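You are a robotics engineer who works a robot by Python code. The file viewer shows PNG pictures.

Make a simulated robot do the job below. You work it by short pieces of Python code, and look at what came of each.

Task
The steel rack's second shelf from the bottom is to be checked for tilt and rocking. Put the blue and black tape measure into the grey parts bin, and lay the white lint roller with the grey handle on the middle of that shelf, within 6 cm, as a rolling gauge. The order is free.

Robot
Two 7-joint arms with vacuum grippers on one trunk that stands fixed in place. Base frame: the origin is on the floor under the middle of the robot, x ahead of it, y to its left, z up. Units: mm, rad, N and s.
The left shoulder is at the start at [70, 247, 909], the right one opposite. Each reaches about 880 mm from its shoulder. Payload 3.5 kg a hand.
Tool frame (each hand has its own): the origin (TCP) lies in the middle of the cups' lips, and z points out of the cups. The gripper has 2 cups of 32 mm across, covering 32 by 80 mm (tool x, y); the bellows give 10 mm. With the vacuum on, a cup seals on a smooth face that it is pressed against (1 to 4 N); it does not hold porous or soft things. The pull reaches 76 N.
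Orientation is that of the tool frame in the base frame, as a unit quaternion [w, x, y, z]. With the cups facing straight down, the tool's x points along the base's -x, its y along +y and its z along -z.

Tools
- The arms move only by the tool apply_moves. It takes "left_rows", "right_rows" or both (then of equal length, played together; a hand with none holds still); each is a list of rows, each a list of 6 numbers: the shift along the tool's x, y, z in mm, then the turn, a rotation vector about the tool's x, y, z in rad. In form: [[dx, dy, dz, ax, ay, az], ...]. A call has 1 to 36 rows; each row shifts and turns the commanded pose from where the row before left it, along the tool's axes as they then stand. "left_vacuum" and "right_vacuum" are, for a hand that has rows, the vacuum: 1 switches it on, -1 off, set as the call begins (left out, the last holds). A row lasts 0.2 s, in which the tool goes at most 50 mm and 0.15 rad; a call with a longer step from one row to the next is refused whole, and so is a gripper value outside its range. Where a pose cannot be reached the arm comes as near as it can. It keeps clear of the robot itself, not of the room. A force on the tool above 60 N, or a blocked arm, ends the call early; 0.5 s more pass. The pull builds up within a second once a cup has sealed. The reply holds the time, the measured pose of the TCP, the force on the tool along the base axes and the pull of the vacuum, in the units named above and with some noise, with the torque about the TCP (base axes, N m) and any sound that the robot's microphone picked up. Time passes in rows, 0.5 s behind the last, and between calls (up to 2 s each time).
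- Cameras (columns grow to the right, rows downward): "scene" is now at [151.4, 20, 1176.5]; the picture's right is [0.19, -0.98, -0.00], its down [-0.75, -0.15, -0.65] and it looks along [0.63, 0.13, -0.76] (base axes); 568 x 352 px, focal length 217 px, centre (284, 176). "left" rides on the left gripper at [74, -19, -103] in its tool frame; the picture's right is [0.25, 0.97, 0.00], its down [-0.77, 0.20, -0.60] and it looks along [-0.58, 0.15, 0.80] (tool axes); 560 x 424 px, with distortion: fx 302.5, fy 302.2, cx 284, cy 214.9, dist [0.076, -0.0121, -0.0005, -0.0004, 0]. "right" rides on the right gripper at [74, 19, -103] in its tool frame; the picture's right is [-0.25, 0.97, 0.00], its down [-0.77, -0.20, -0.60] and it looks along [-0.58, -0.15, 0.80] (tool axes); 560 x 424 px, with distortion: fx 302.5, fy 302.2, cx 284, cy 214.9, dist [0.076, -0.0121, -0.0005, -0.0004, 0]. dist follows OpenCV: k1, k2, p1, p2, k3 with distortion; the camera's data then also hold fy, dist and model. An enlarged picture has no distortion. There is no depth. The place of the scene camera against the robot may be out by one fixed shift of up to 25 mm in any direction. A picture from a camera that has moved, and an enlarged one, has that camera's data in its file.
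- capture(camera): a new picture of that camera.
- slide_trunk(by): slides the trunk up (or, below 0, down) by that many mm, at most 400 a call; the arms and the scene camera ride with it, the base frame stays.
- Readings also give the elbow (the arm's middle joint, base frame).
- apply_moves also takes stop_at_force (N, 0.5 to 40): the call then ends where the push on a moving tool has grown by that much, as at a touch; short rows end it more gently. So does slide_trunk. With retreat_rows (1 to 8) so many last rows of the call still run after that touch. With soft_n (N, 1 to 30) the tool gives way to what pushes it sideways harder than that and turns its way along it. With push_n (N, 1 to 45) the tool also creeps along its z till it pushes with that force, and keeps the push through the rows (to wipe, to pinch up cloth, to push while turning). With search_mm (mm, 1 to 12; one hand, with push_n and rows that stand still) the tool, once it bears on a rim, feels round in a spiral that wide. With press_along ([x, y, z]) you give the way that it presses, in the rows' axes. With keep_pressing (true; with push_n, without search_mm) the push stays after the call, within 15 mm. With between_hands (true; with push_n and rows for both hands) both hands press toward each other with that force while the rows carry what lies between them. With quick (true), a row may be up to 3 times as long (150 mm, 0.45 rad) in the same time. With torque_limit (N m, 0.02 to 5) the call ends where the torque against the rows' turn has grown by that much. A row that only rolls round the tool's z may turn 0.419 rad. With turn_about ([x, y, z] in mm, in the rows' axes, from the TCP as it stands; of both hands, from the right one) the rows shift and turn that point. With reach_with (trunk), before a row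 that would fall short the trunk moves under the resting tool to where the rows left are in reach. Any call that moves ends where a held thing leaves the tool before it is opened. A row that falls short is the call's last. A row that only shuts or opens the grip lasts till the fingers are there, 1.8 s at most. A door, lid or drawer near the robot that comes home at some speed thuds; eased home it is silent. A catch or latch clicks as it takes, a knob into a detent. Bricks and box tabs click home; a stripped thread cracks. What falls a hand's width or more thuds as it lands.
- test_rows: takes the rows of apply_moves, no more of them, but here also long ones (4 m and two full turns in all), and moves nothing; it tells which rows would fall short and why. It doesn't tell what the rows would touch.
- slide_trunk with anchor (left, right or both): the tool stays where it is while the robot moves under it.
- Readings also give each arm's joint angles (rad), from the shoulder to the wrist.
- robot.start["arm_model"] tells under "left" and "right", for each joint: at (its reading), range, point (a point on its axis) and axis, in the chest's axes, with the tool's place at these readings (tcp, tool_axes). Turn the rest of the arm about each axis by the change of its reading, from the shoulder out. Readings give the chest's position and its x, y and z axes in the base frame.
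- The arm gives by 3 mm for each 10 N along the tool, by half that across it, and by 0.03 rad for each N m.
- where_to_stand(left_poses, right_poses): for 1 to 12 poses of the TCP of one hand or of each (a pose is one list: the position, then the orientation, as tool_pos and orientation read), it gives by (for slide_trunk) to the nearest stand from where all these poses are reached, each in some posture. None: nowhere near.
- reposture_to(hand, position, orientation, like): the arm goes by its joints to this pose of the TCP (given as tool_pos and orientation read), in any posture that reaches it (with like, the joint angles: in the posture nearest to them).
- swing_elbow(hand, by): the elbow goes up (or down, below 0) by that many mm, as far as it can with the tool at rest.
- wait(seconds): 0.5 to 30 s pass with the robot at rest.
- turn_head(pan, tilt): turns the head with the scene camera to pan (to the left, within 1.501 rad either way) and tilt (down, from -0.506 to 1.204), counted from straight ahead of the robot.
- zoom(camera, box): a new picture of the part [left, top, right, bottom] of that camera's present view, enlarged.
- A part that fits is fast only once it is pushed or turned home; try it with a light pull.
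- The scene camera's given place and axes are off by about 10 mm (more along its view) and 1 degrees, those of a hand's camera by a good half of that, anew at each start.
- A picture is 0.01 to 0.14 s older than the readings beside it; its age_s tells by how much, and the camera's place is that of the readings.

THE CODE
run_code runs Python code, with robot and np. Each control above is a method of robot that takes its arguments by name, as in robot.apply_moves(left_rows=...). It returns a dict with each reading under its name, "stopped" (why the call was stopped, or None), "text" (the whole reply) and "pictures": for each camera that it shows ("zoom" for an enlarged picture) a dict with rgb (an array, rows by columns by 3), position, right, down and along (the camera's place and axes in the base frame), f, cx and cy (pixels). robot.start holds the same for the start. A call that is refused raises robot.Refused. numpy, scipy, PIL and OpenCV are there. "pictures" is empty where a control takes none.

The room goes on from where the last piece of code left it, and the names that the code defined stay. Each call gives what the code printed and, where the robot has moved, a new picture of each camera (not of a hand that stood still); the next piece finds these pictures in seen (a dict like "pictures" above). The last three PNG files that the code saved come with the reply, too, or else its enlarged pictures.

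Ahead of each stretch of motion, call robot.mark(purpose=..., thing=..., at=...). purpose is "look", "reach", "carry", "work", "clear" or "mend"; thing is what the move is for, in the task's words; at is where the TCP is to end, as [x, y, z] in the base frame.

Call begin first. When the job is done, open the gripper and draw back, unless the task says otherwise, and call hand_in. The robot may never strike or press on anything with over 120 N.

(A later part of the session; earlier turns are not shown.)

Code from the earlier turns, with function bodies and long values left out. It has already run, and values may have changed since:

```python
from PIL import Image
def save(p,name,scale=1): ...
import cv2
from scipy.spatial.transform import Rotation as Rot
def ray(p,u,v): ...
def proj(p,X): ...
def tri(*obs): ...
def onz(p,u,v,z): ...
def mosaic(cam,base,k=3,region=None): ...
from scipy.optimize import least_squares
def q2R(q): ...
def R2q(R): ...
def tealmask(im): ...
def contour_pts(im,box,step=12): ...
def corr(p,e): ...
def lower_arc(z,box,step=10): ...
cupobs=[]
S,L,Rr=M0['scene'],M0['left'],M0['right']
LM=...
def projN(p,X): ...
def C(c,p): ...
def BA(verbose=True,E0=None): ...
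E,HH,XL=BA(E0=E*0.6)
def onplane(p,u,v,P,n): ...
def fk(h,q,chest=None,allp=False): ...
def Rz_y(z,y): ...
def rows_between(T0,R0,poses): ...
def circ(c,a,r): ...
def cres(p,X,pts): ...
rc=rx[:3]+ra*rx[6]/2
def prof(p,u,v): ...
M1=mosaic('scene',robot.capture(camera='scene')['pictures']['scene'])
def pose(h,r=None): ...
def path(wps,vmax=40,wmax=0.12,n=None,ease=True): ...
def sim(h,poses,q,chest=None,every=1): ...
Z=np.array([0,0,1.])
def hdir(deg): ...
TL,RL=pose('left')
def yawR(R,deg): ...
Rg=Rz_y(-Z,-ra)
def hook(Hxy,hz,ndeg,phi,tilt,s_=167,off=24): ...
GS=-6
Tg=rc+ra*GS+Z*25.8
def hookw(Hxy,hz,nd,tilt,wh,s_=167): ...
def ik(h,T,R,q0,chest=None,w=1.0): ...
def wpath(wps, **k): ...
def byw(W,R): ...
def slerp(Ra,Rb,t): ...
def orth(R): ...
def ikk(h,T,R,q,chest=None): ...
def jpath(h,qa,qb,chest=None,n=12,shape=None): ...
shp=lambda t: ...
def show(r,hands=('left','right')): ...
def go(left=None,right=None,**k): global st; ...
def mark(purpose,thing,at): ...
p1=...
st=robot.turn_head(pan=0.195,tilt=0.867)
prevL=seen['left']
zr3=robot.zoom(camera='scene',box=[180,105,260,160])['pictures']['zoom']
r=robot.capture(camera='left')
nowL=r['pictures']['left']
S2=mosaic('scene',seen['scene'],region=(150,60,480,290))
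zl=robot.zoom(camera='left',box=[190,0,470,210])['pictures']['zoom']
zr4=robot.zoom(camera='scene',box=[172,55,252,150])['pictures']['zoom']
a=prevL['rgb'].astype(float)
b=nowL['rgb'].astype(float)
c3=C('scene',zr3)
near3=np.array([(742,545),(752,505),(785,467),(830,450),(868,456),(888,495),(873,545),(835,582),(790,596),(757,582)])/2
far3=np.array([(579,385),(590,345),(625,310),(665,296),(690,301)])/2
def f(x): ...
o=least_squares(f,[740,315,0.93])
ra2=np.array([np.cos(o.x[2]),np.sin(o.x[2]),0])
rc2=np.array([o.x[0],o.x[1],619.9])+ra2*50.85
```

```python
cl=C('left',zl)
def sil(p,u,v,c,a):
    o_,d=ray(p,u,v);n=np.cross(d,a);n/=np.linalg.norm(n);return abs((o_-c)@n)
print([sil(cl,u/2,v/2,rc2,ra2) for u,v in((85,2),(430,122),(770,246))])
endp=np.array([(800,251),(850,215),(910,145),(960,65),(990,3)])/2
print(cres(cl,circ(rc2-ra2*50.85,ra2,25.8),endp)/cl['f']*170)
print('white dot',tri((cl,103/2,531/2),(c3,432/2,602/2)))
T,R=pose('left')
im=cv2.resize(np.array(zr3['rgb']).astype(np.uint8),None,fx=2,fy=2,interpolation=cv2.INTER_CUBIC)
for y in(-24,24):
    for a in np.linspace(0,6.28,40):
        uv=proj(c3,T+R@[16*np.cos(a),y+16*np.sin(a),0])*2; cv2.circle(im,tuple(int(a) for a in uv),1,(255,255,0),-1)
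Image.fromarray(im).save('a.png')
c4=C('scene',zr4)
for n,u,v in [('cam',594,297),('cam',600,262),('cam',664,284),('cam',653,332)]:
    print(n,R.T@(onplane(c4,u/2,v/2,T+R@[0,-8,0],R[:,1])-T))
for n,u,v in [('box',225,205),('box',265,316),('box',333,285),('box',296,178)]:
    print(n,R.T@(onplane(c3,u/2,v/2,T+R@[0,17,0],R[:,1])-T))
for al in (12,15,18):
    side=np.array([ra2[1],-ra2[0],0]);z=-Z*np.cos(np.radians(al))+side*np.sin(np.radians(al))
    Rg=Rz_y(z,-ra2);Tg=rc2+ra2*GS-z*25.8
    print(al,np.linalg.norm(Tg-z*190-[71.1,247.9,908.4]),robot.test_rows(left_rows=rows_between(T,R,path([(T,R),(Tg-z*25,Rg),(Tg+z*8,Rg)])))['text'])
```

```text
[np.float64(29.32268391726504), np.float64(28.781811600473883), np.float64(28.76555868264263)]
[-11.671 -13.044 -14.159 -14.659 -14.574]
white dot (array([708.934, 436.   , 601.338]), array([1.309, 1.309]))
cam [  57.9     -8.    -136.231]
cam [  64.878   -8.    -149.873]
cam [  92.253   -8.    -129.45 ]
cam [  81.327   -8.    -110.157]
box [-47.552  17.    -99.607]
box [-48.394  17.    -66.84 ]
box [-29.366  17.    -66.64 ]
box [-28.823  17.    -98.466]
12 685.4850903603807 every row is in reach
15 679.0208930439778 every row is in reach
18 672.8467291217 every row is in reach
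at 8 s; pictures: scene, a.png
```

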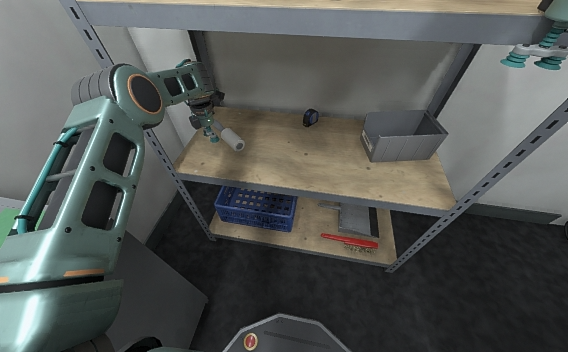

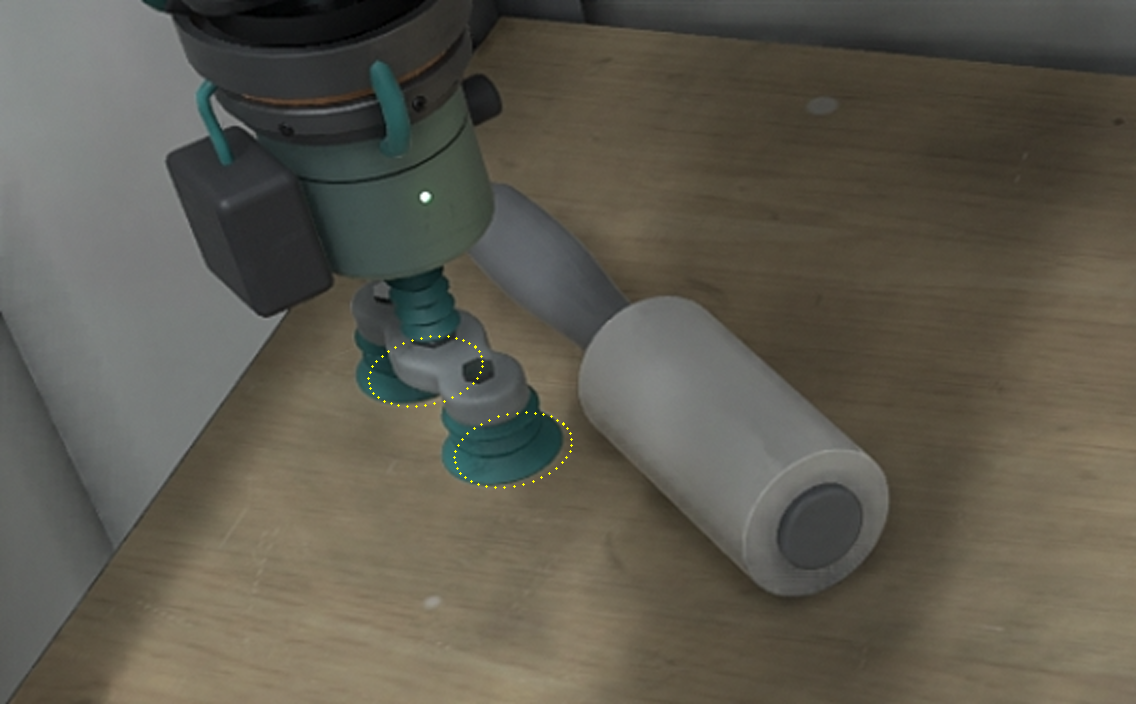

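```python
LM['wd']=(2,[('left',zl,103/2,531/2),('scene',zr3,432/2,602/2)])
cupobs.append(('scene',zr3,T,R,24,np.array([(442,455),(450,472),(470,482),(495,484),(525,477),(550,461),(563,440)])/2))
cupobs.append(('scene',zr3,T,R,-24,np.array([(356,376),(364,391),(385,401),(410,402),(435,396)])/2))
E,HH,XL=BA(E0=E);h2=HH[1]
def fitroller(circs,sils,x0):
    def f(x):
        c=x[:3];a=np.array([np.cos(x[3]),np.sin(x[3]),0]);r=x[4];l=x[5];out=[[(c[2]-r-h2)/1.5]]
        for p,end,pts in circs:out.append(cres(p,circ(c+a*l/2*end,a,r),pts)/p['f']*np.linalg.norm(c-p['position']))
        for p,pts in sils:out.append([sil(p,u,v,c,a)-r for u,v in pts])
        return np.concatenate(out)
    o=least_squares(f,x0);print('roller',o.x,'max res',abs(o.fun).max());return o.x
cl=C('left',zl);c3=C('scene',zr3)
x=fitroller([(c3,-1,near3),(c3,1,far3),(cl,-1,endp)],[(cl,np.array([(85,2),(430,122),(770,246)])/2)],[*rc2,0.876,25.8,101])
```

```text
[[ -3.449  -2.273 -14.08    0.002  -0.002   0.021]
 [  2.725   0.409   5.827   0.011   0.003   0.006]
 [  2.052   5.888   0.75    0.014   0.     -0.001]] 
 [[1.112 0.81  0.412 0.001 0.001 0.001]
 [0.263 0.266 0.6   0.002 0.001 0.002]
 [0.298 0.333 0.739 0.002 0.002 0.002]] 
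h [104.373 599.251] [4.917 1.125]
A [ 724.094 -176.661  599.199] [1.291 0.67  1.153] maxres 0.7
B [ 603.418 -208.004  599.242] [1.065 0.65  1.149] maxres 0.4
C [760.681  56.459 599.24 ] [1.342 0.564 1.162] maxres 0.2
D [770.965  95.037 599.28 ] [1.376 0.594 1.165] maxres 0.4
E [819.549 134.37  599.255] [1.521 0.67  1.168] maxres 0.4
F [644.912 435.648 599.274] [1.215 1.16  1.162] maxres 0.5
W [605.363 443.59  599.282] [1.145 1.156 1.162] maxres 0.9
G [ 634.25  -285.501  599.198] [1.239 0.812 1.161] maxres 1.9
k1 [642.829  14.931 104.381] [2.22  0.923 4.911] maxres 0.5
k2 [593.47  364.692 104.365] [2.086 1.866 4.922] maxres 0.5
brush [642.283 -69.714 178.692] [2.081 1.075 4.598] maxres 3.7
cap [669.552 353.899 625.207] [1.864 1.65  2.913] maxres 0.8
hole [793.734 519.879 635.563] [3.336 3.274 3.714] maxres 0.1
ctf [943.914  50.888 659.235] [2.772 1.174 2.204] maxres 0.1
ctb [960.695  37.889 659.836] [2.907 1.164 2.256] maxres 0.2
cbf [942.226  49.915 616.364] [2.882 1.208 2.471] maxres 0.4
cbb [959.447  37.306 616.505] [3.012 1.191 2.513] maxres 0.0
hookL [938.862  89.176 612.946] [2.86  1.322 2.467] maxres 0.4
hookR [928.414  74.183 612.146] [2.777 1.255 2.433] maxres 0.0
wd [709.751 435.241 599.29 ] [0.475 0.511 1.102] maxres 0.5
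{'cup0': 0.3, 'cup1': 0.4, 'cup2': 0.4, 'cup3': 0.5, 'cup4': 0.6, 'cup5': 0.7, 'cup6': 0.4, 'cup7': 0.3, 'cup8': 1.0, 'cup9': 0.8, 'v0': 1.5, 'v1': 0.8, 'v2': 1.1}
roller [768.347 352.626 625.551   0.882  25.807  97.287] max res 0.6388126954880339
at 8 s; pictures: none, as the robot has not moved
```

```python
def grip_pose(x,al=11):
    c=x[:3];a=np.array([np.cos(x[3]),np.sin(x[3]),0]);side=np.array([a[1],-a[0],0])
    z=-Z*np.cos(np.radians(al))+side*np.sin(np.radians(al))
    return c+a*GS-z*x[4],Rz_y(z,-a)
GS=-5
Tg,Rg=grip_pose(x)
p=path([pose('left'),(Tg-Rg[:,2]*18,Rg)])
mark('reach','white lint roller with the grey handle',Tg)
go(left=p);
zl2=robot.zoom(camera='left',box=[100,40,460,310])['pictures']['zoom'];save(zl2,'a.png',2)
zr5=robot.zoom(camera='scene',box=[195,105,275,160])['pictures']['zoom'];save(zr5,'b.png',2)
```

```text
t 9.5 stopped: None
  left_tool_pos [757.4, 354.9, 669.0]
  left_orientation [0.03, 0.936, -0.338, 0.089]
  left_contact_force [-1.4, -0.2, 0.6]
  left_wrist_torque [0.01, 0.0, 0.02]
  left_pull 0.0
  left_joint angles [1.766, 0.239, 0.326, 0.564, 0.45, -1.035, 1.845]
  left_elbow [416.4, 325.5, 950.2]
  left joints allow a turn about the tool's z of [5.934, -1.396]
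  trunk travel left (down, up) [-405.0, 435.0]
  chest position [1.3, 1.1, 908.4]
  head pan, tilt [0.194, 0.867]
left miss [-1.315  0.825  0.447] [ 0.006  0.    -0.004]
at 9 s; pictures: scene, left, a.png, b.png
```

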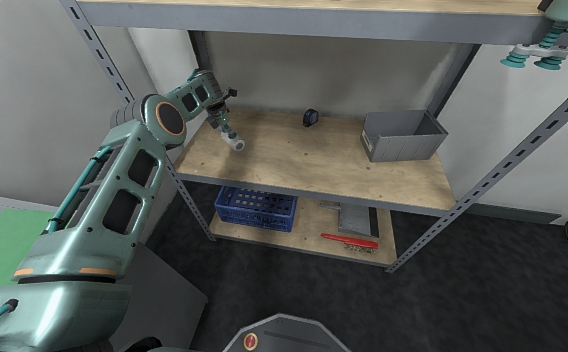

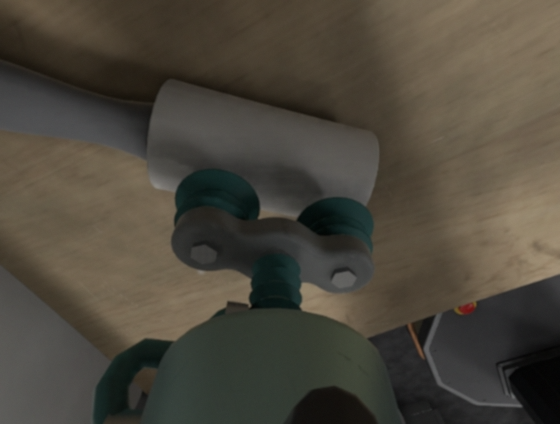

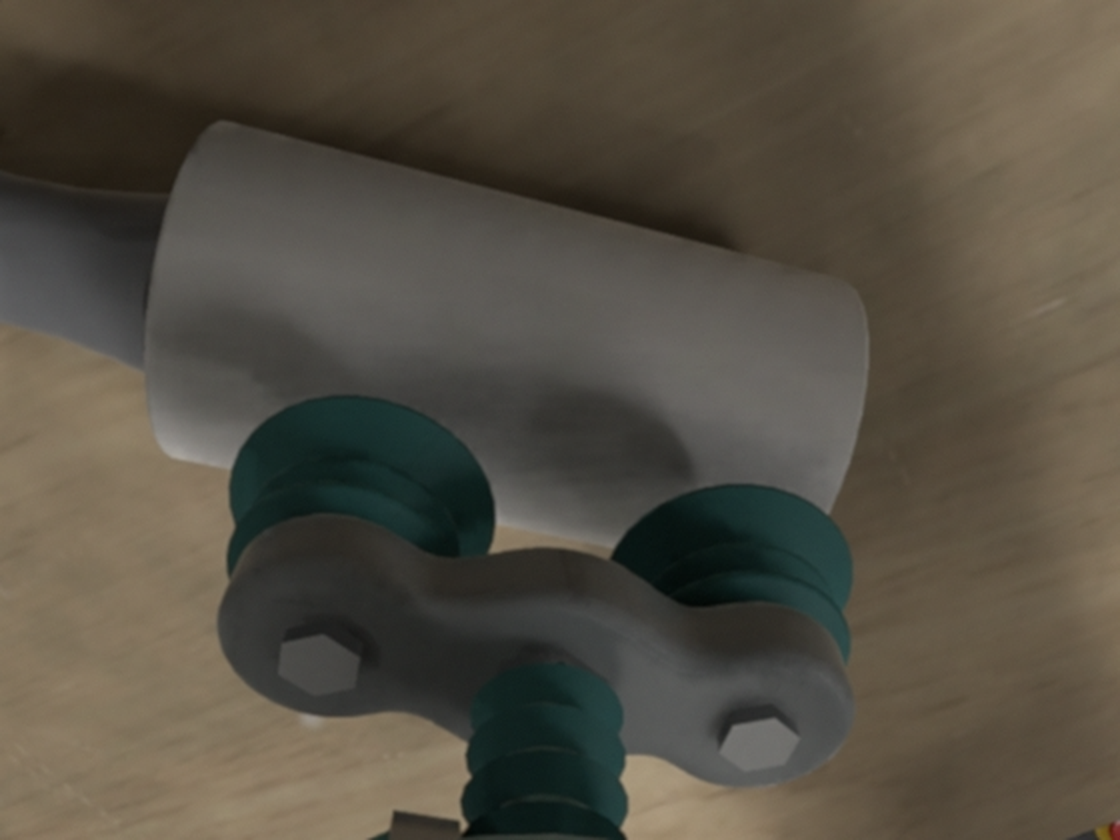

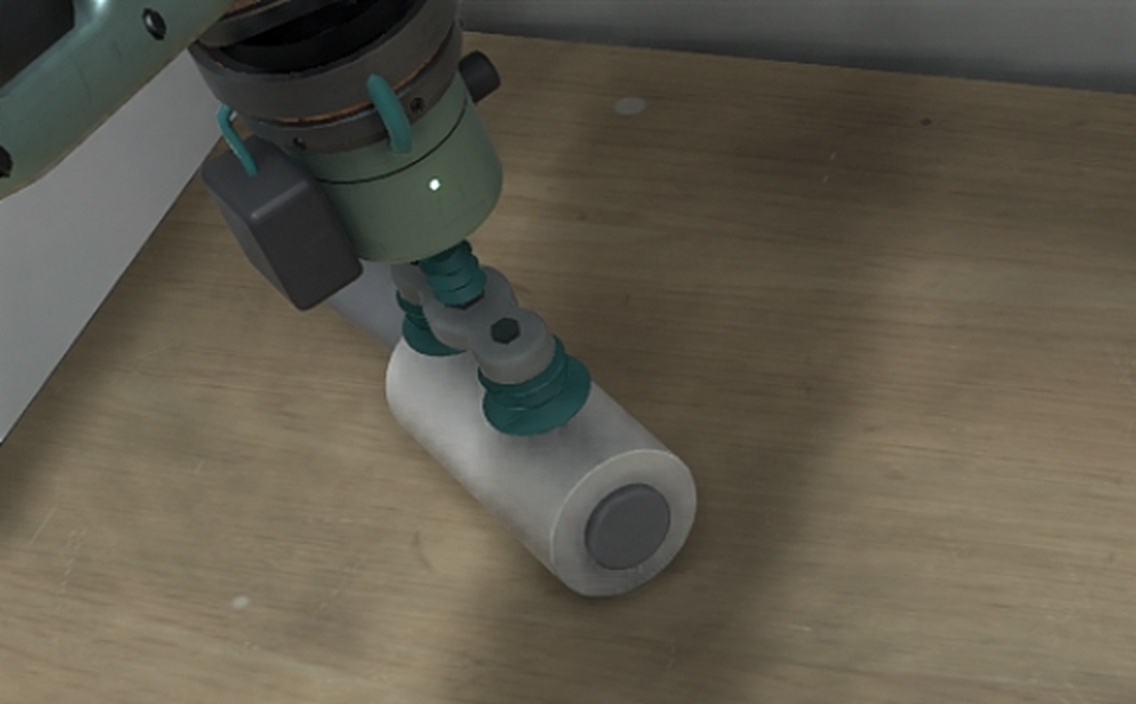

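```python
cl2=C('left',zl2)
x=fitroller([(c3,-1,near3),(c3,1,far3),(cl,-1,endp),(cl2,-1,np.array([(858,293),(868,335),(865,400),(850,465),(833,511)])/2),(cl2,1,np.array([(205,133),(175,185),(155,260),(145,350),(150,415),(163,451)])/2)],
 [(cl,np.array([(85,2),(430,122),(770,246)])/2),(cl2,np.array([(250,127),(500,191),(740,254),(200,463),(520,530),(605,546)])/2)],x)
Tg,Rg=grip_pose(x);T,R=pose('left');print(Tg,R.T@(Tg-T),Rot.from_matrix(R.T@Rg).as_rotvec())
```

```text
roller [768.96  352.872 625.19    0.877  25.762  98.195] max res 0.9018372081830321
[761.983 352.17  650.479] [ 1.713 -0.752 19.183] [-0.004  0.004  0.   ]
at 9 s; pictures: none, as the robot has not moved
```

```python
zt=Rg[:,2]
p=[(Tg+zt*d,Rg) for d in (-14,-9,-5,-2,0,1.5,3,4.5,6,7.5,9)]
go(left=p,left_vacuum=1,stop_at_force=5);
```

```text
t 12.0 stopped: None
  left_tool_pos [764.6, 350.1, 641.4]
  left_orientation [0.032, 0.936, -0.339, 0.093]
  left_contact_force [-0.2, -0.2, 5.1]
  left_wrist_torque [-0.01, 0.0, -0.01]
  left_pull 0.1
  left_joint angles [1.667, 0.216, 0.321, 0.438, 0.396, -1.072, 1.876]
  left_elbow [421.4, 312.8, 913.1]
  left joints allow a turn about the tool's z of [5.76, -1.222]
  trunk travel left (down, up) [-405.0, 435.0]
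  chest position [0.8, 1.0, 908.5]
  head pan, tilt [0.194, 0.867]
left miss [ 1.296 -0.972 -0.244] [-0.001 -0.006 -0.001]
at 12 s; pictures: scene, left
```

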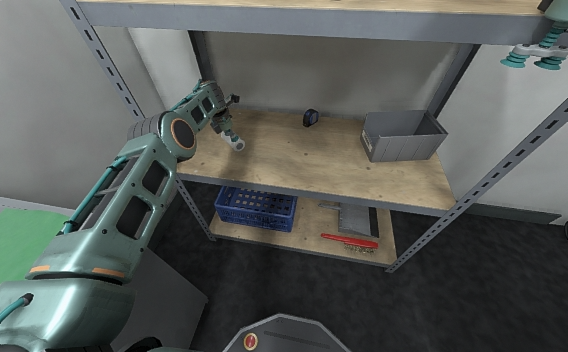

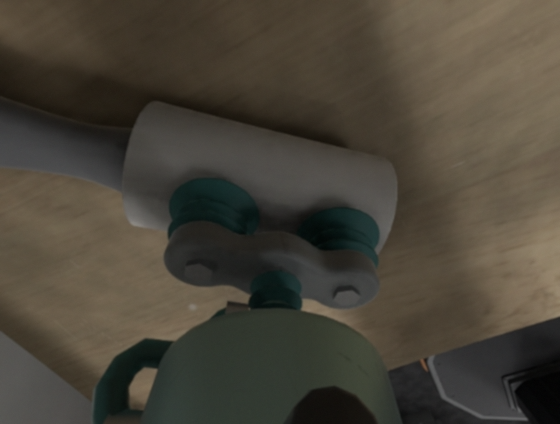

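```python
st=robot.wait(seconds=1.0);show(st,['left'])
zl3=robot.zoom(camera='left',box=[100,60,460,330])['pictures']['zoom'];save(zl3,'a.png',2)
zr6=robot.zoom(camera='scene',box=[205,115,265,157])['pictures']['zoom'];save(zr6,'b.png',2)
```

```text
t 13.0 stopped: None
  left_tool_pos [764.6, 350.1, 641.5]
  left_orientation [0.032, 0.936, -0.339, 0.093]
  left_contact_force [-0.9, 0.3, 3.5]
  left_mean force [-0.94, 0.23, 4.4]
  left_wrist_torque [0.01, 0.0, 0.01]
  left_pull 0.1
  left_joint angles [1.667, 0.216, 0.321, 0.438, 0.396, -1.07, 1.876]
  left_elbow [421.9, 312.9, 914.8]
  trunk travel left (down, up) [-405.0, 435.0]
  chest position [0.8, 0.9, 908.4]
  head pan, tilt [0.194, 0.867]
at 13 s; pictures: scene, a.png, b.png
```

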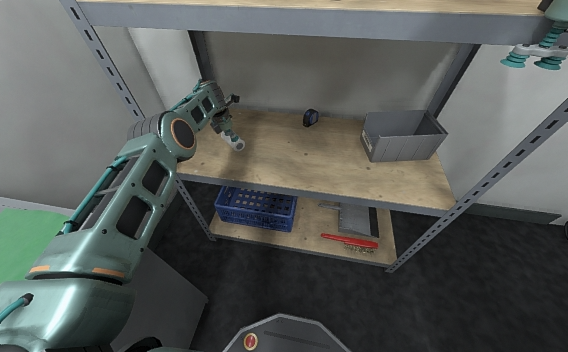

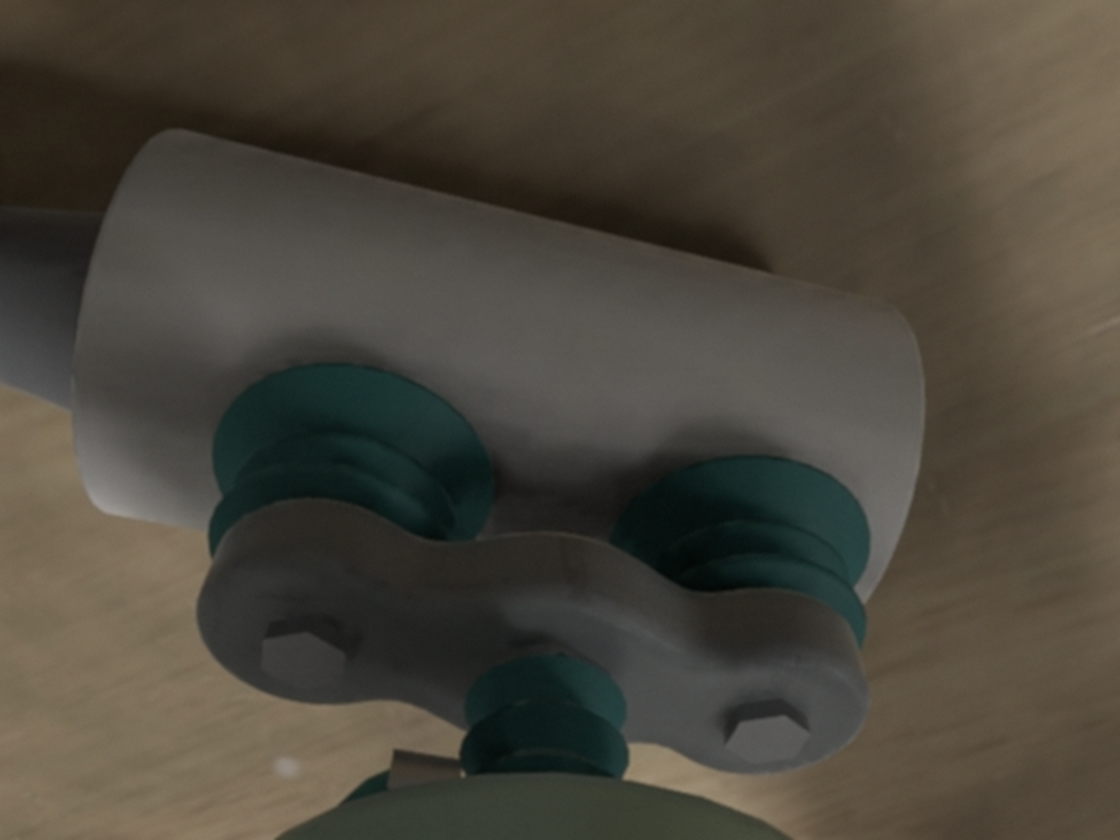

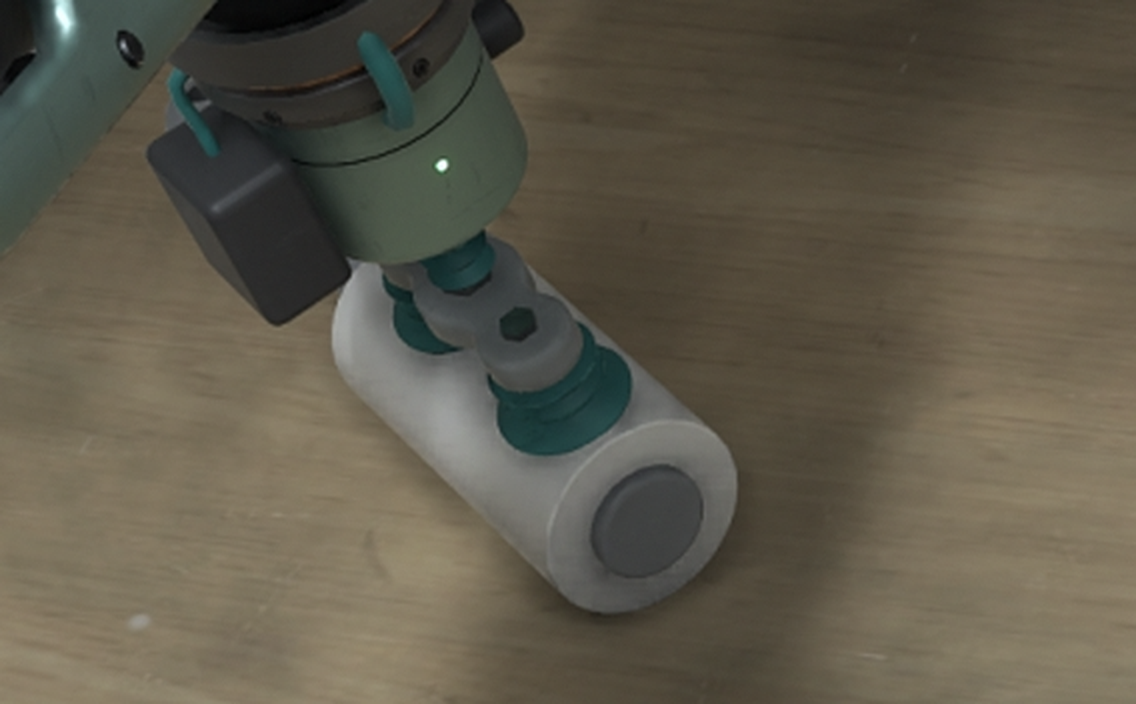

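```python
st=robot.apply_moves(left_rows=[[0,0,0.8,0,0,0]]*5+[[0]*6]*4,left_vacuum=1,stop_at_force=7);show(st,['left'])
```

```text
t 15.0 stopped: None
  left_tool_pos [764.1, 349.7, 640.1]
  left_orientation [0.032, 0.936, -0.339, 0.093]
  left_contact_force [-1.3, 0.3, 6.3]
  left_mean force [-0.67, 0.79, 5.4]
  left_wrist_torque [-0.02, 0.03, -0.01]
  left_pull 0.0
  left_joint angles [1.662, 0.215, 0.321, 0.433, 0.394, -1.07, 1.878]
  left_elbow [423.1, 314.1, 909.9]
  left joints allow a turn about the tool's z of [5.76, -1.222]
  trunk travel left (down, up) [-405.0, 435.0]
  chest position [-0.0, -0.4, 909.1]
  head pan, tilt [0.194, 0.867]
at 15 s; pictures: scene
```

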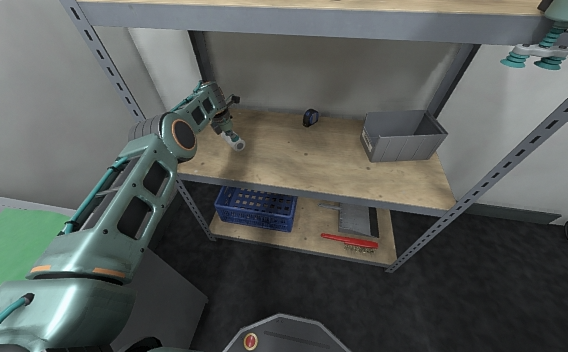

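```python
print(st['text'])
zz=robot.zoom(camera='scene',box=[0,120,284,352])['pictures']['zoom'];save(zz,'a.png',2)
zl4=robot.zoom(camera='left',box=[280,214,560,424])['pictures']['zoom'];save(zl4,'b.png',2)
Sc=C('scene',S)
for z in (900,875,850,825,800):print(z,onz(Sc,333,652,z),onz(Sc,168,860,z),onz(Sc,308,645,z),onz(Sc,105,607,z))
for z in (0,60,80,100,150):print(z,onz(Sc,624,892,z),onz(Sc,622,908,z),onz(Sc,617,911,z),onz(Sc,570,1040,z))
im=np.clip(prevL['rgb'].astype(float)*2.5,0,255).astype(np.uint8);Image.fromarray(im).resize((1120,848),Image.LANCZOS).save('c.png')
```

```text
t: 15.0
left_tool_pos: [764.1, 349.7, 640.1]
left_orientation: [0.032, 0.936, -0.339, 0.093]
left_contact_force: [-1.3, 0.3, 6.3]
left_mean force: [-0.67, 0.79, 5.4]
left_wrist_torque: [-0.02, 0.03, -0.01]
left_pull: 0.0
left_joint angles: [1.662, 0.215, 0.321, 0.433, 0.394, -1.07, 1.878]
left_elbow: [423.1, 314.1, 909.9]
right_tool_pos: [561.9, -294.0, 1037.0]
right_orientation: [0.0, 0.0, 1.0, 0.0]
right_contact_force: [0.2, -0.1, 0.2]
right_mean force: [-0.11, 0.1, 0.01]
right_wrist_torque: [0.0, -0.03, 0.04]
right_pull: 0.1
right_joint angles: [2.747, 0.04, 0.023, 1.262, 0.485, -1.475, -0.476]
right_elbow: [235.4, -261.1, 1229.2]
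left joints allow a turn about the tool's z of: [5.76, -1.222]
trunk travel left (down, up): [-405.0, 435.0]
chest position: [-0.0, -0.4, 909.1]
chest axes: [[1.0, 0.0, 0.0006], [0.0, 1.0, 0.0003], [-0.0006, -0.0003, 1.0]]
head pan, tilt: [0.194, 0.867]
900 [258.778 315.527 900.   ] [160.377 316.007 900.   ] [260.171 331.148 900.   ] [261.883 457.338 900.   ]
875 [268.76  340.948 875.   ] [161.838 341.47  875.   ] [270.273 357.921 875.   ] [272.134 495.039 875.   ]
850 [278.741 366.369 850.   ] [163.298 366.932 850.   ] [280.376 384.695 850.   ] [282.384 532.739 850.   ]
825 [288.723 391.79  825.   ] [164.759 392.395 825.   ] [290.478 411.468 825.   ] [292.634 570.44  825.   ]
800 [298.705 417.211 800.   ] [166.22  417.858 800.   ] [300.58  438.242 800.   ] [302.885 608.14  800.   ]
0 [305.064 447.831   0.   ] [282.873 441.745   0.   ] [277.458 447.969   0.   ] [111.823 448.046   0.   ]
60 [296.909 426.334  60.   ] [275.839 420.556  60.   ] [270.696 426.466  60.   ] [113.422 426.539  60.   ]
80 [294.191 419.169  80.   ] [273.494 413.493  80.   ] [268.443 419.298  80.   ] [113.955 419.37   80.   ]
100 [291.473 412.004 100.   ] [271.149 406.43  100.   ] [266.189 412.13  100.   ] [114.488 412.201 100.   ]
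150 [284.677 394.09  150.   ] [265.287 388.773 150.   ] [260.554 394.211 150.   ] [115.82  394.279 150.   ]
at 15 s; pictures: a.png, b.png, c.png
```

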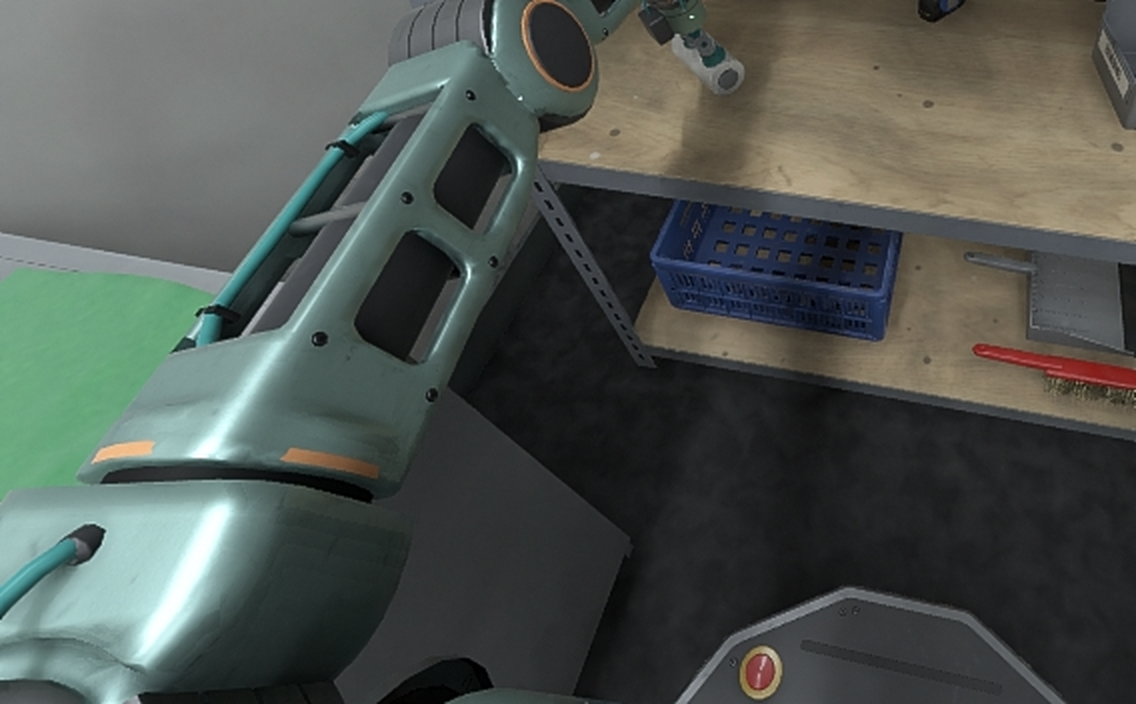

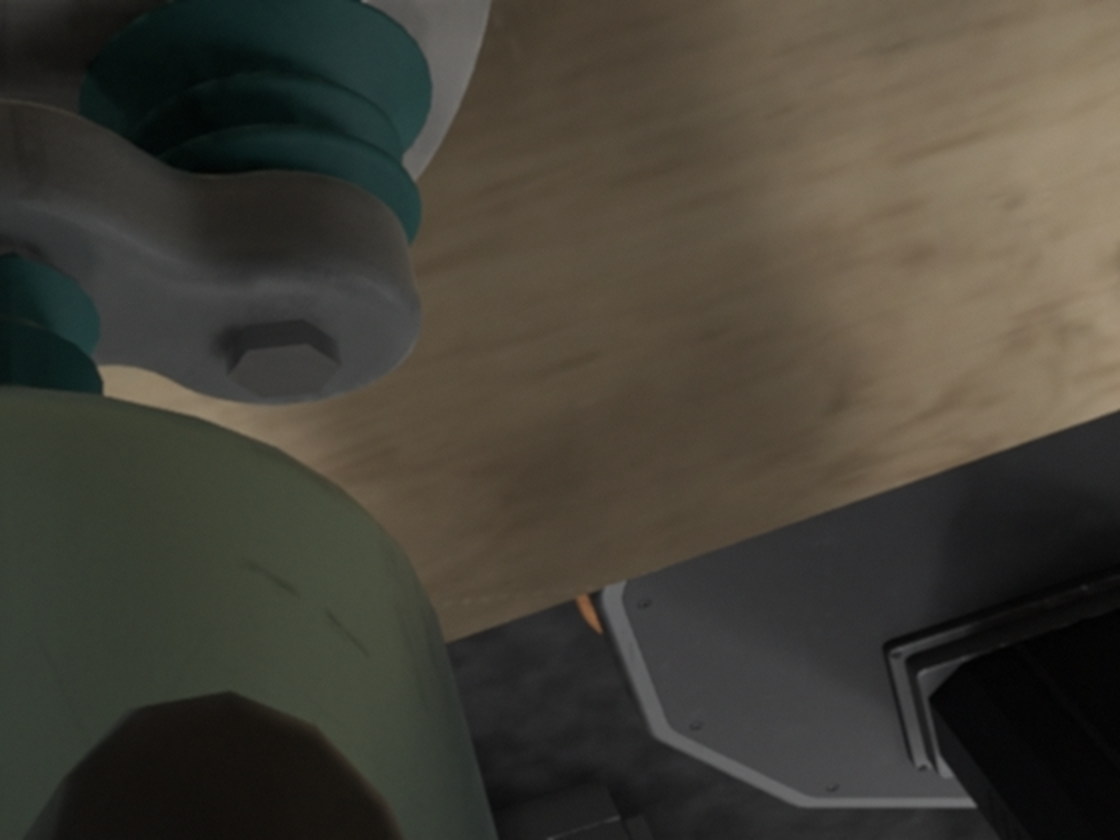

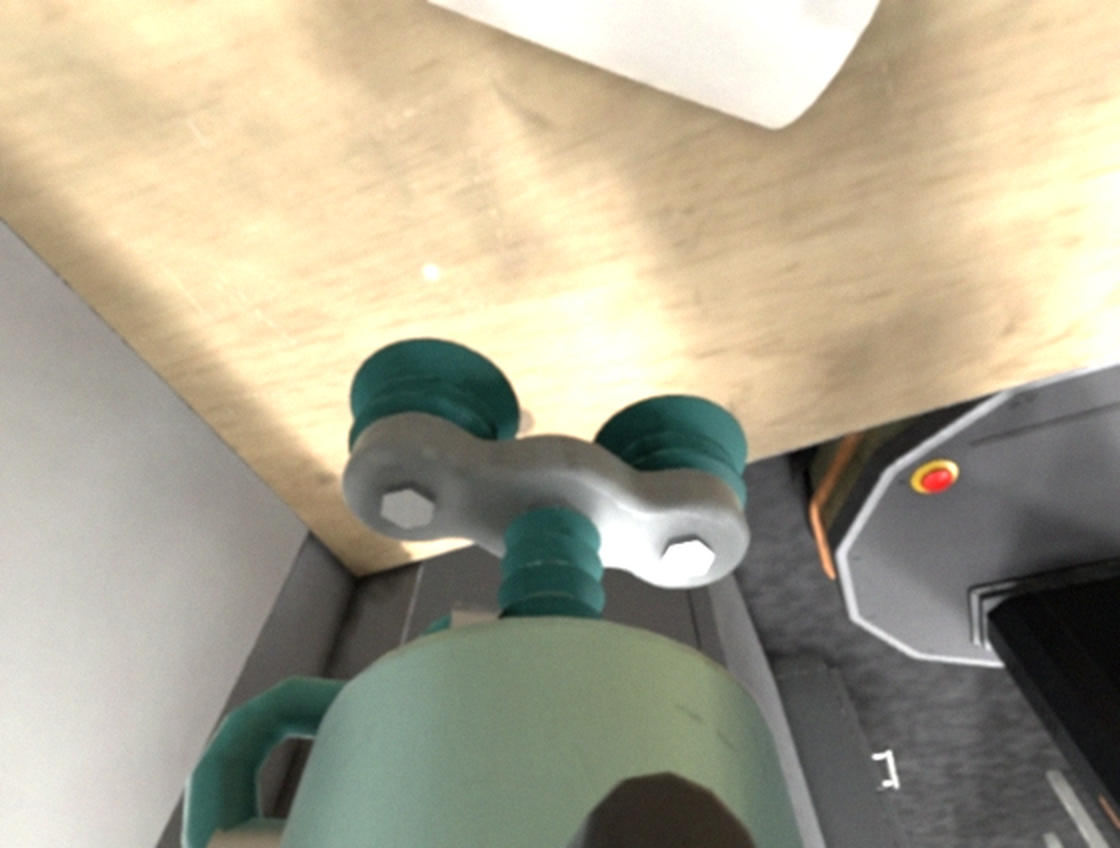

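```python
pl=C('left',prevL)
for nm,(u,v),(us,vs) in (('leaf edge',(708/2,590/2),(333,652)),('leaf edge',(722/2,655/2),(333,652)),('gap',(690/2,595/2),(310,646)),('gap',(699/2,640/2),(310,646))):
    o_,d=ray(pl,u,v);n=np.cross(d,Z);X=onplane(Sc,us,vs,o_,n);print(nm,X,'ray z there',o_[2]+d[2]*(X[0]-o_[0])/d[0], 'bottom corner',onplane(Sc,624,892,o_,n))
print(fk('left',st['left_joint angles'],st['chest position'],True)[2])
```

```text
leaf edge [298.778 417.399 799.815] ray z there 430.9232467013902 bottom corner [293.731 417.957  83.382]
leaf edge [299.345 418.843 798.395] ray z there 496.21146035433907 bottom corner [294.286 419.419  79.301]
gap [299.364 434.293 801.88 ] ray z there 431.88448536981645 bottom corner [299.898 434.215  38.004]
gap [299.53  434.731 801.47 ] ray z there 478.4091525865534 bottom corner [300.064 434.652  36.784]
[[ 69.9   173.8   909.2  ]
 [ 69.9   246.4   909.2  ]
 [174.157 269.224 918.832]
 [422.18  313.032 911.911]
 [673.235 341.061 859.396]
 [735.989 373.3   827.041]
 [744.364 366.445 773.116]]
at 15 s; pictures: none, as the robot has not moved
```

```python
obs=[(XL[n],u,v) for n,u,v in [('C',1285,983),('D',1243,953),('E',1214,900),('F',904,861),('W',879,880),('cap',975,866),('hole',916,746)]]+[(TL+RL@[0,24,0],1193.5,628),(TL+RL@[0,-24,0],1282,653)]
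f=lambda e:np.r_[np.concatenate([proj(corr(M1,e),X)-[u,v] for X,u,v in obs]),(e[:3]-E[0,:3])/8,(e[3:]-E[0,3:])/0.002]
o=least_squares(f,E[0]);print(o.x,abs(o.fun).max());M1c=corr(M1,o.x)
Image.fromarray(M1['rgb'][900:1056,560:680]).resize((720,936),Image.LANCZOS).save('a.png')
for X in ([299,418,800],[265,335,880]):print(X,(proj(M1c,X)-[560,900])*6)
st=robot.wait(seconds=0.5);print(st['text'])
```

```text
[-4.267 -9.451 -3.202  0.005 -0.001  0.02 ] 1.3597417297485426
[299, 418, 800] [495.722 415.731]
[265, 335, 880] [579.341 634.102]
t: 15.5
left_tool_pos: [764.1, 349.7, 640.1]
left_orientation: [0.032, 0.936, -0.339, 0.093]
left_contact_force: [0.0, 0.0, 5.7]
left_mean force: [-0.72, 0.38, 5.36]
left_wrist_torque: [-0.02, 0.03, -0.04]
left_pull: 0.1
left_joint angles: [1.662, 0.215, 0.321, 0.433, 0.394, -1.07, 1.878]
left_elbow: [423.1, 314.1, 909.9]
right_tool_pos: [561.9, -294.0, 1037.0]
right_orientation: [0.0, 0.0, 1.0, 0.0]
right_contact_force: [0.4, 0.0, 0.1]
right_mean force: [0.04, -0.22, 0.17]
right_wrist_torque: [0.01, 0.01, -0.01]
right_pull: 0.2
right_joint angles: [2.747, 0.04, 0.023, 1.262, 0.485, -1.475, -0.476]
right_elbow: [235.4, -261.1, 1229.2]
trunk travel left (down, up): [-405.0, 435.0]
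chest position: [-0.0, -0.4, 909.1]
chest axes: [[1.0, 0.0, 0.0006], [0.0, 1.0, 0.0003], [-0.0006, -0.0003, 1.0]]
head pan, tilt: [0.194, 0.867]
at 16 s; pictures: scene, a.png
```

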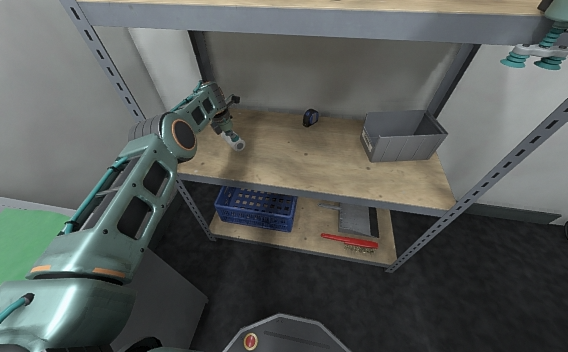

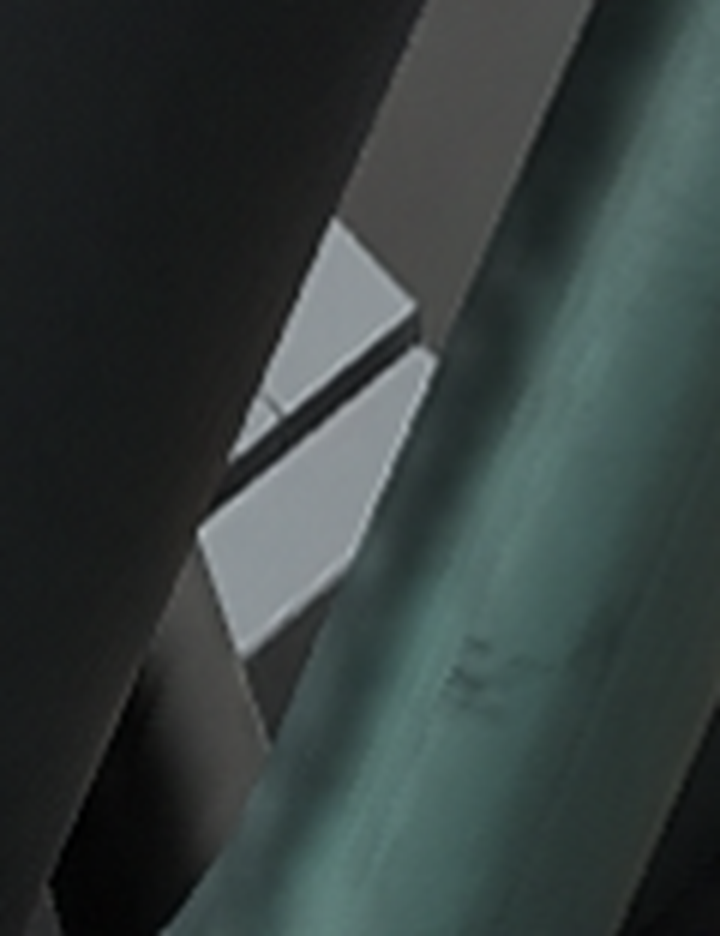

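```python
st=robot.apply_moves(left_rows=[[0]*6]*7,left_vacuum=1,push_n=10);show(st,['left'])
```

```text
t 17.3 stopped: None
  left_tool_pos [765.7, 349.4, 638.5]
  left_orientation [0.031, 0.936, -0.338, 0.094]
  left_contact_force [-2.3, 0.0, 8.7]
  left_mean force [-1.34, 0.45, 8.51]
  left_wrist_torque [0.02, 0.01, 0.01]
  left_pull 0.1
  left_joint angles [1.648, 0.209, 0.316, 0.407, 0.384, -1.082, 1.888]
  left_elbow [422.6, 311.6, 905.5]
  left joints allow a turn about the tool's z of [5.585, -1.222]
  trunk travel left (down, up) [-405.0, 435.0]
  chest position [-0.3, -0.6, 909.1]
  head pan, tilt [0.194, 0.867]
at 17 s; pictures: scene
```

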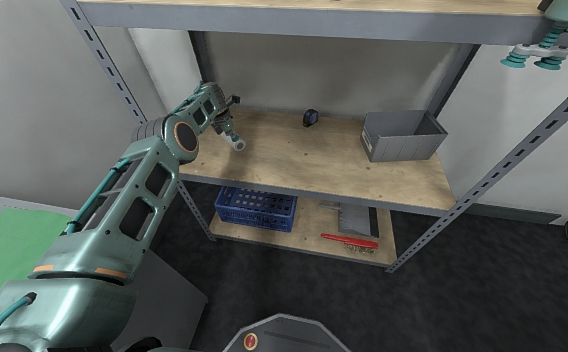

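```python
zl3=robot.zoom(camera='left',box=[100,60,460,330])['pictures']['zoom'];save(zl3,'a.png',2)
zr6=robot.zoom(camera='scene',box=[205,115,265,157])['pictures']['zoom'];save(zr6,'b.png',2)
zd=robot.zoom(camera='scene',box=[295,190,405,265])['pictures']['zoom'];save(zd,'c.png',2)
```

```text
at 17 s; pictures: a.png, b.png, c.png
```

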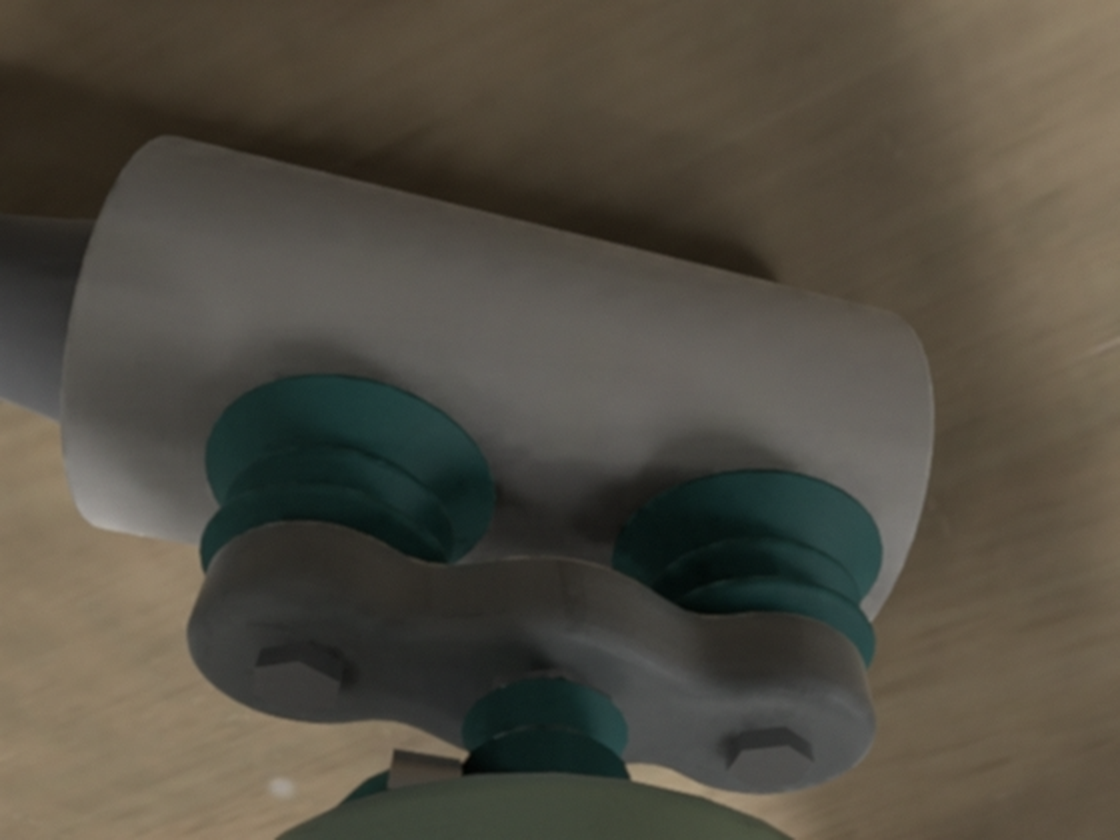

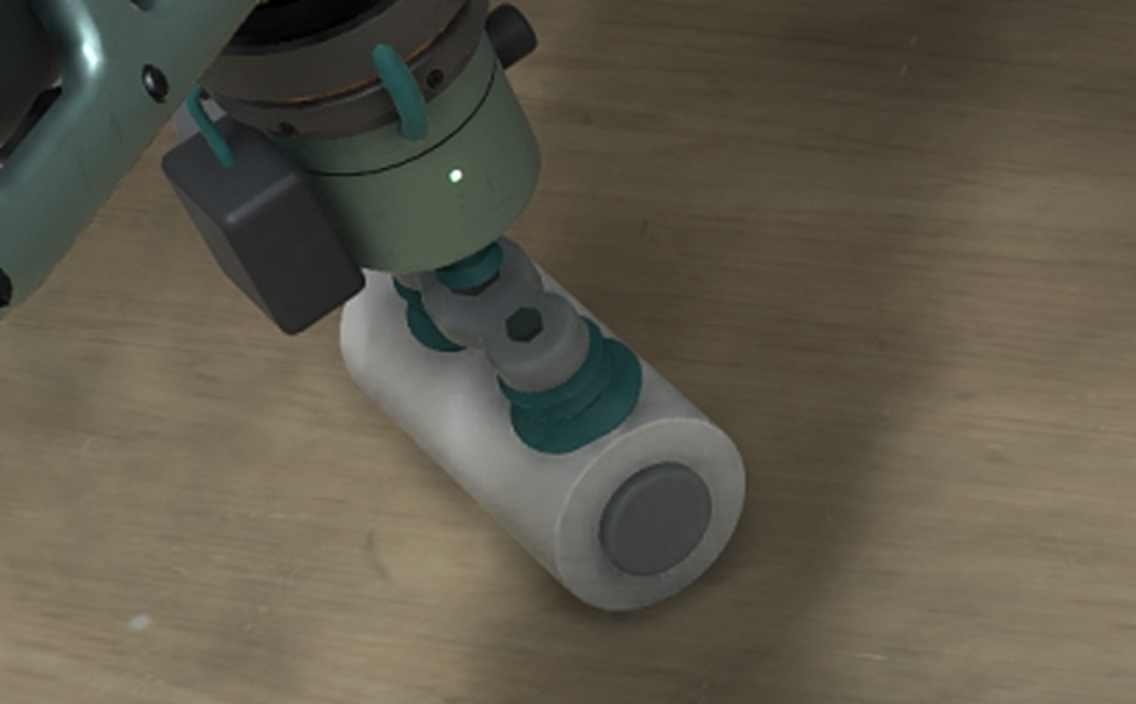

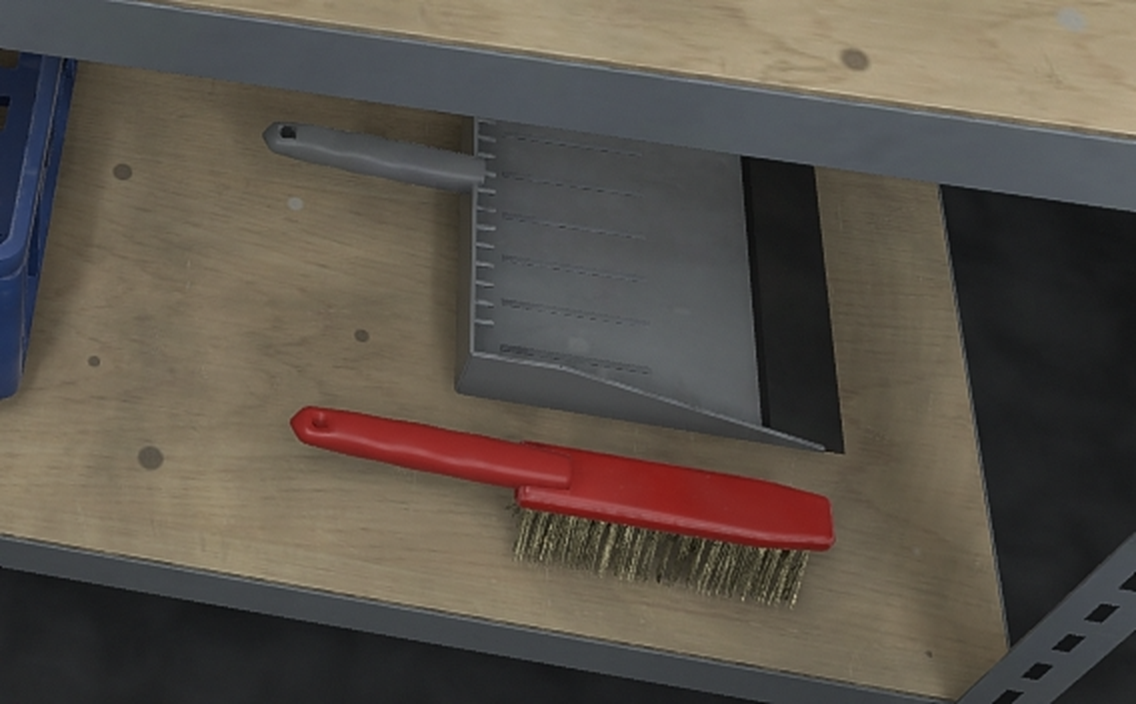

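```python
cl3=C('left',zl3);c6=C('scene',zr6)
x=fitroller([(c6,-1,np.array([(555,540),(570,485),(615,438),(680,419),(725,437),(745,485),(728,545),(680,595),(625,610),(575,592)])/2),
 (cl3,-1,np.array([(912,328),(930,380),(932,450),(912,550),(880,612)])/2),(cl3,1,np.array([(140,150),(100,215),(70,320),(62,420),(75,495)])/2)],
 [(cl3,np.array([(200,142),(500,212),(760,278),(130,533),(190,543)])/2)],x)
T,R=pose('left');print('roll centre in tool',R.T@(x[:3]-T),R.T@hdir(np.degrees(x[3])))
ra=hdir(np.degrees(x[3]));rc=x[:3].copy()
for u,v in [(602,530),(620,485),(665,462),(700,475),(711,507),(690,553),(645,575),(610,560)]:
    P=onplane(c6,u/2,v/2,rc-ra*(x[5]/2+2),ra);print(round(np.linalg.norm(P-(rc-ra*(x[5]/2+2))),1),end=' ')
print()
cd=C('scene',zd);h1=HH[0]
print('bristle foot',onz(cd,515/2,558/2,h1),onz(cd,795/2,606/2,h1))
for z in (165,175):
    print(z,[onz(cd,u/2,v/2,z).round(0) for u,v in [(525,442),(520,492),(572,452),(568,488),(700,466),(700,522),(828,498),(833,541),(292,424)]])
print('pan',[onz(cd,u/2,v/2,h1).round(0) for u,v in [(457,390),(843,452),(815,168),(762,425),(650,370)]],onz(cd,264/2,137/2,h1+65),onz(cd,472/2,352/2,h1+50))
Rc=C('right',Rr);Lc=C('left',L)
print(tri((cd,833/2,543/2),(Rc,826,170)),tri((cd,519/2,494/2),(Rc,987,121),(Lc,493,55)))
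```

```text
roller [770.908 352.127 624.666   0.887  25.704  99.147] max res 0.8966669848286963
roll centre in tool [-0.507 -5.348 14.039] [-0.009 -1.     0.004]
14.4 16.0 15.6 14.9 15.4 15.9 14.8 14.0 
bristle foot [ 619.662 -187.174  104.373] [ 618.898 -333.356  104.373]
165 [array([ 658., -181.,  165.]), array([ 629., -178.,  165.]), array([ 656., -205.,  165.]), array([ 636., -203.,  165.]), array([ 660., -271.,  165.]), array([ 629., -269.,  165.]), array([ 653., -335.,  165.]), array([ 630., -335.,  165.]), array([647., -58., 165.])]
175 [array([ 653., -179.,  175.]), array([ 624., -176.,  175.]), array([ 651., -203.,  175.]), array([ 631., -200.,  175.]), array([ 655., -268.,  175.]), array([ 624., -266.,  175.]), array([ 648., -332.,  175.]), array([ 625., -332.,  175.]), array([642., -58., 175.])]
pan [array([ 714., -154.,  104.]), array([ 713., -367.,  104.]), array([ 901., -369.,  104.]), array([ 722., -324.,  104.]), array([ 745., -263.,  104.])] [823.07  -28.823 169.373] [ 711.669 -154.027  154.373]
(array([ 632.613, -336.153,  159.573]), array([1.487, 1.487])) (array([ 630.914, -177.597,  160.018]), array([1.069, 1.34 , 0.584]))
at 17 s; pictures: none, as the robot has not moved
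```

```python
Sc=C('scene',S)
print('shelf',onz(Sc,645,319,h2),onz(Lc,1162,843,h2),onz(Lc,1436,368,h2),onz(Rc,658,254,h2),onz(Rc,624,305,h2),onz(Sc,1310,456,h2),onz(Sc,1090,359,h2))
def top_pose(c,adeg,al,depth,xoff=0):
    a=hdir(adeg);side=hdir(adeg-90);z=-Z*np.cos(np.radians(al))+side*np.sin(np.radians(al))
    R=Rz_y(z,-a);return c+a*GS-z*(25.7-depth)+R[:,0]*xoff,R
c=rc.copy();ad=np.degrees(x[3]);p=[];sd=0
for ds in (2,4,7,9,9,7,4):
    ad-=0.22*ds/2;c=c-hdir(ad)*ds;ad-=0.22*ds/2;sd+=ds
    p.append(top_pose(c,ad,11.3*(1-sd/42),10))
print(c,ad,robot.test_rows(left_rows=rows_between(*pose('left'),p))['text'])
mark('work','white lint roller with the grey handle',p[-1][0])
go(left=p,left_vacuum=-1);
zl3=robot.zoom(camera='left',box=[60,40,500,370])['pictures']['zoom'];save(zl3,'a.png',2)
```

```text
shelf [1023.859  539.358  599.251] [1025.855  544.376  599.251] [589.57  514.081 599.251] [ 587.997 -410.601  599.251] [ 609.188 -440.281  599.251] [ 855.055 -441.861  599.251] [1026.196 -174.203  599.251]
[741.86  321.853 624.666] 41.56246394592178 every row is in reach
t 19.1 stopped: None
  left_tool_pos [739.0, 319.6, 640.8]
  left_orientation [0.001, 0.912, -0.41, -0.001]
  left_contact_force [0.5, 0.9, 6.1]
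  left_wrist_torque [-0.04, -0.03, 0.05]
  left_pull 0.2
  left_joint angles [1.707, 0.103, 0.162, 0.52, 0.438, -1.155, 1.813]
  left_elbow [425.8, 279.3, 928.3]
  left joints allow a turn about the tool's z of [5.76, -1.396]
  trunk travel left (down, up) [-405.0, 435.0]
  chest position [0.1, -0.4, 909.1]
  head pan, tilt [0.194, 0.867]
left miss [0.882 1.064 0.434] [-0.001  0.003  0.   ]
at 20 s; pictures: scene, left, a.png
```

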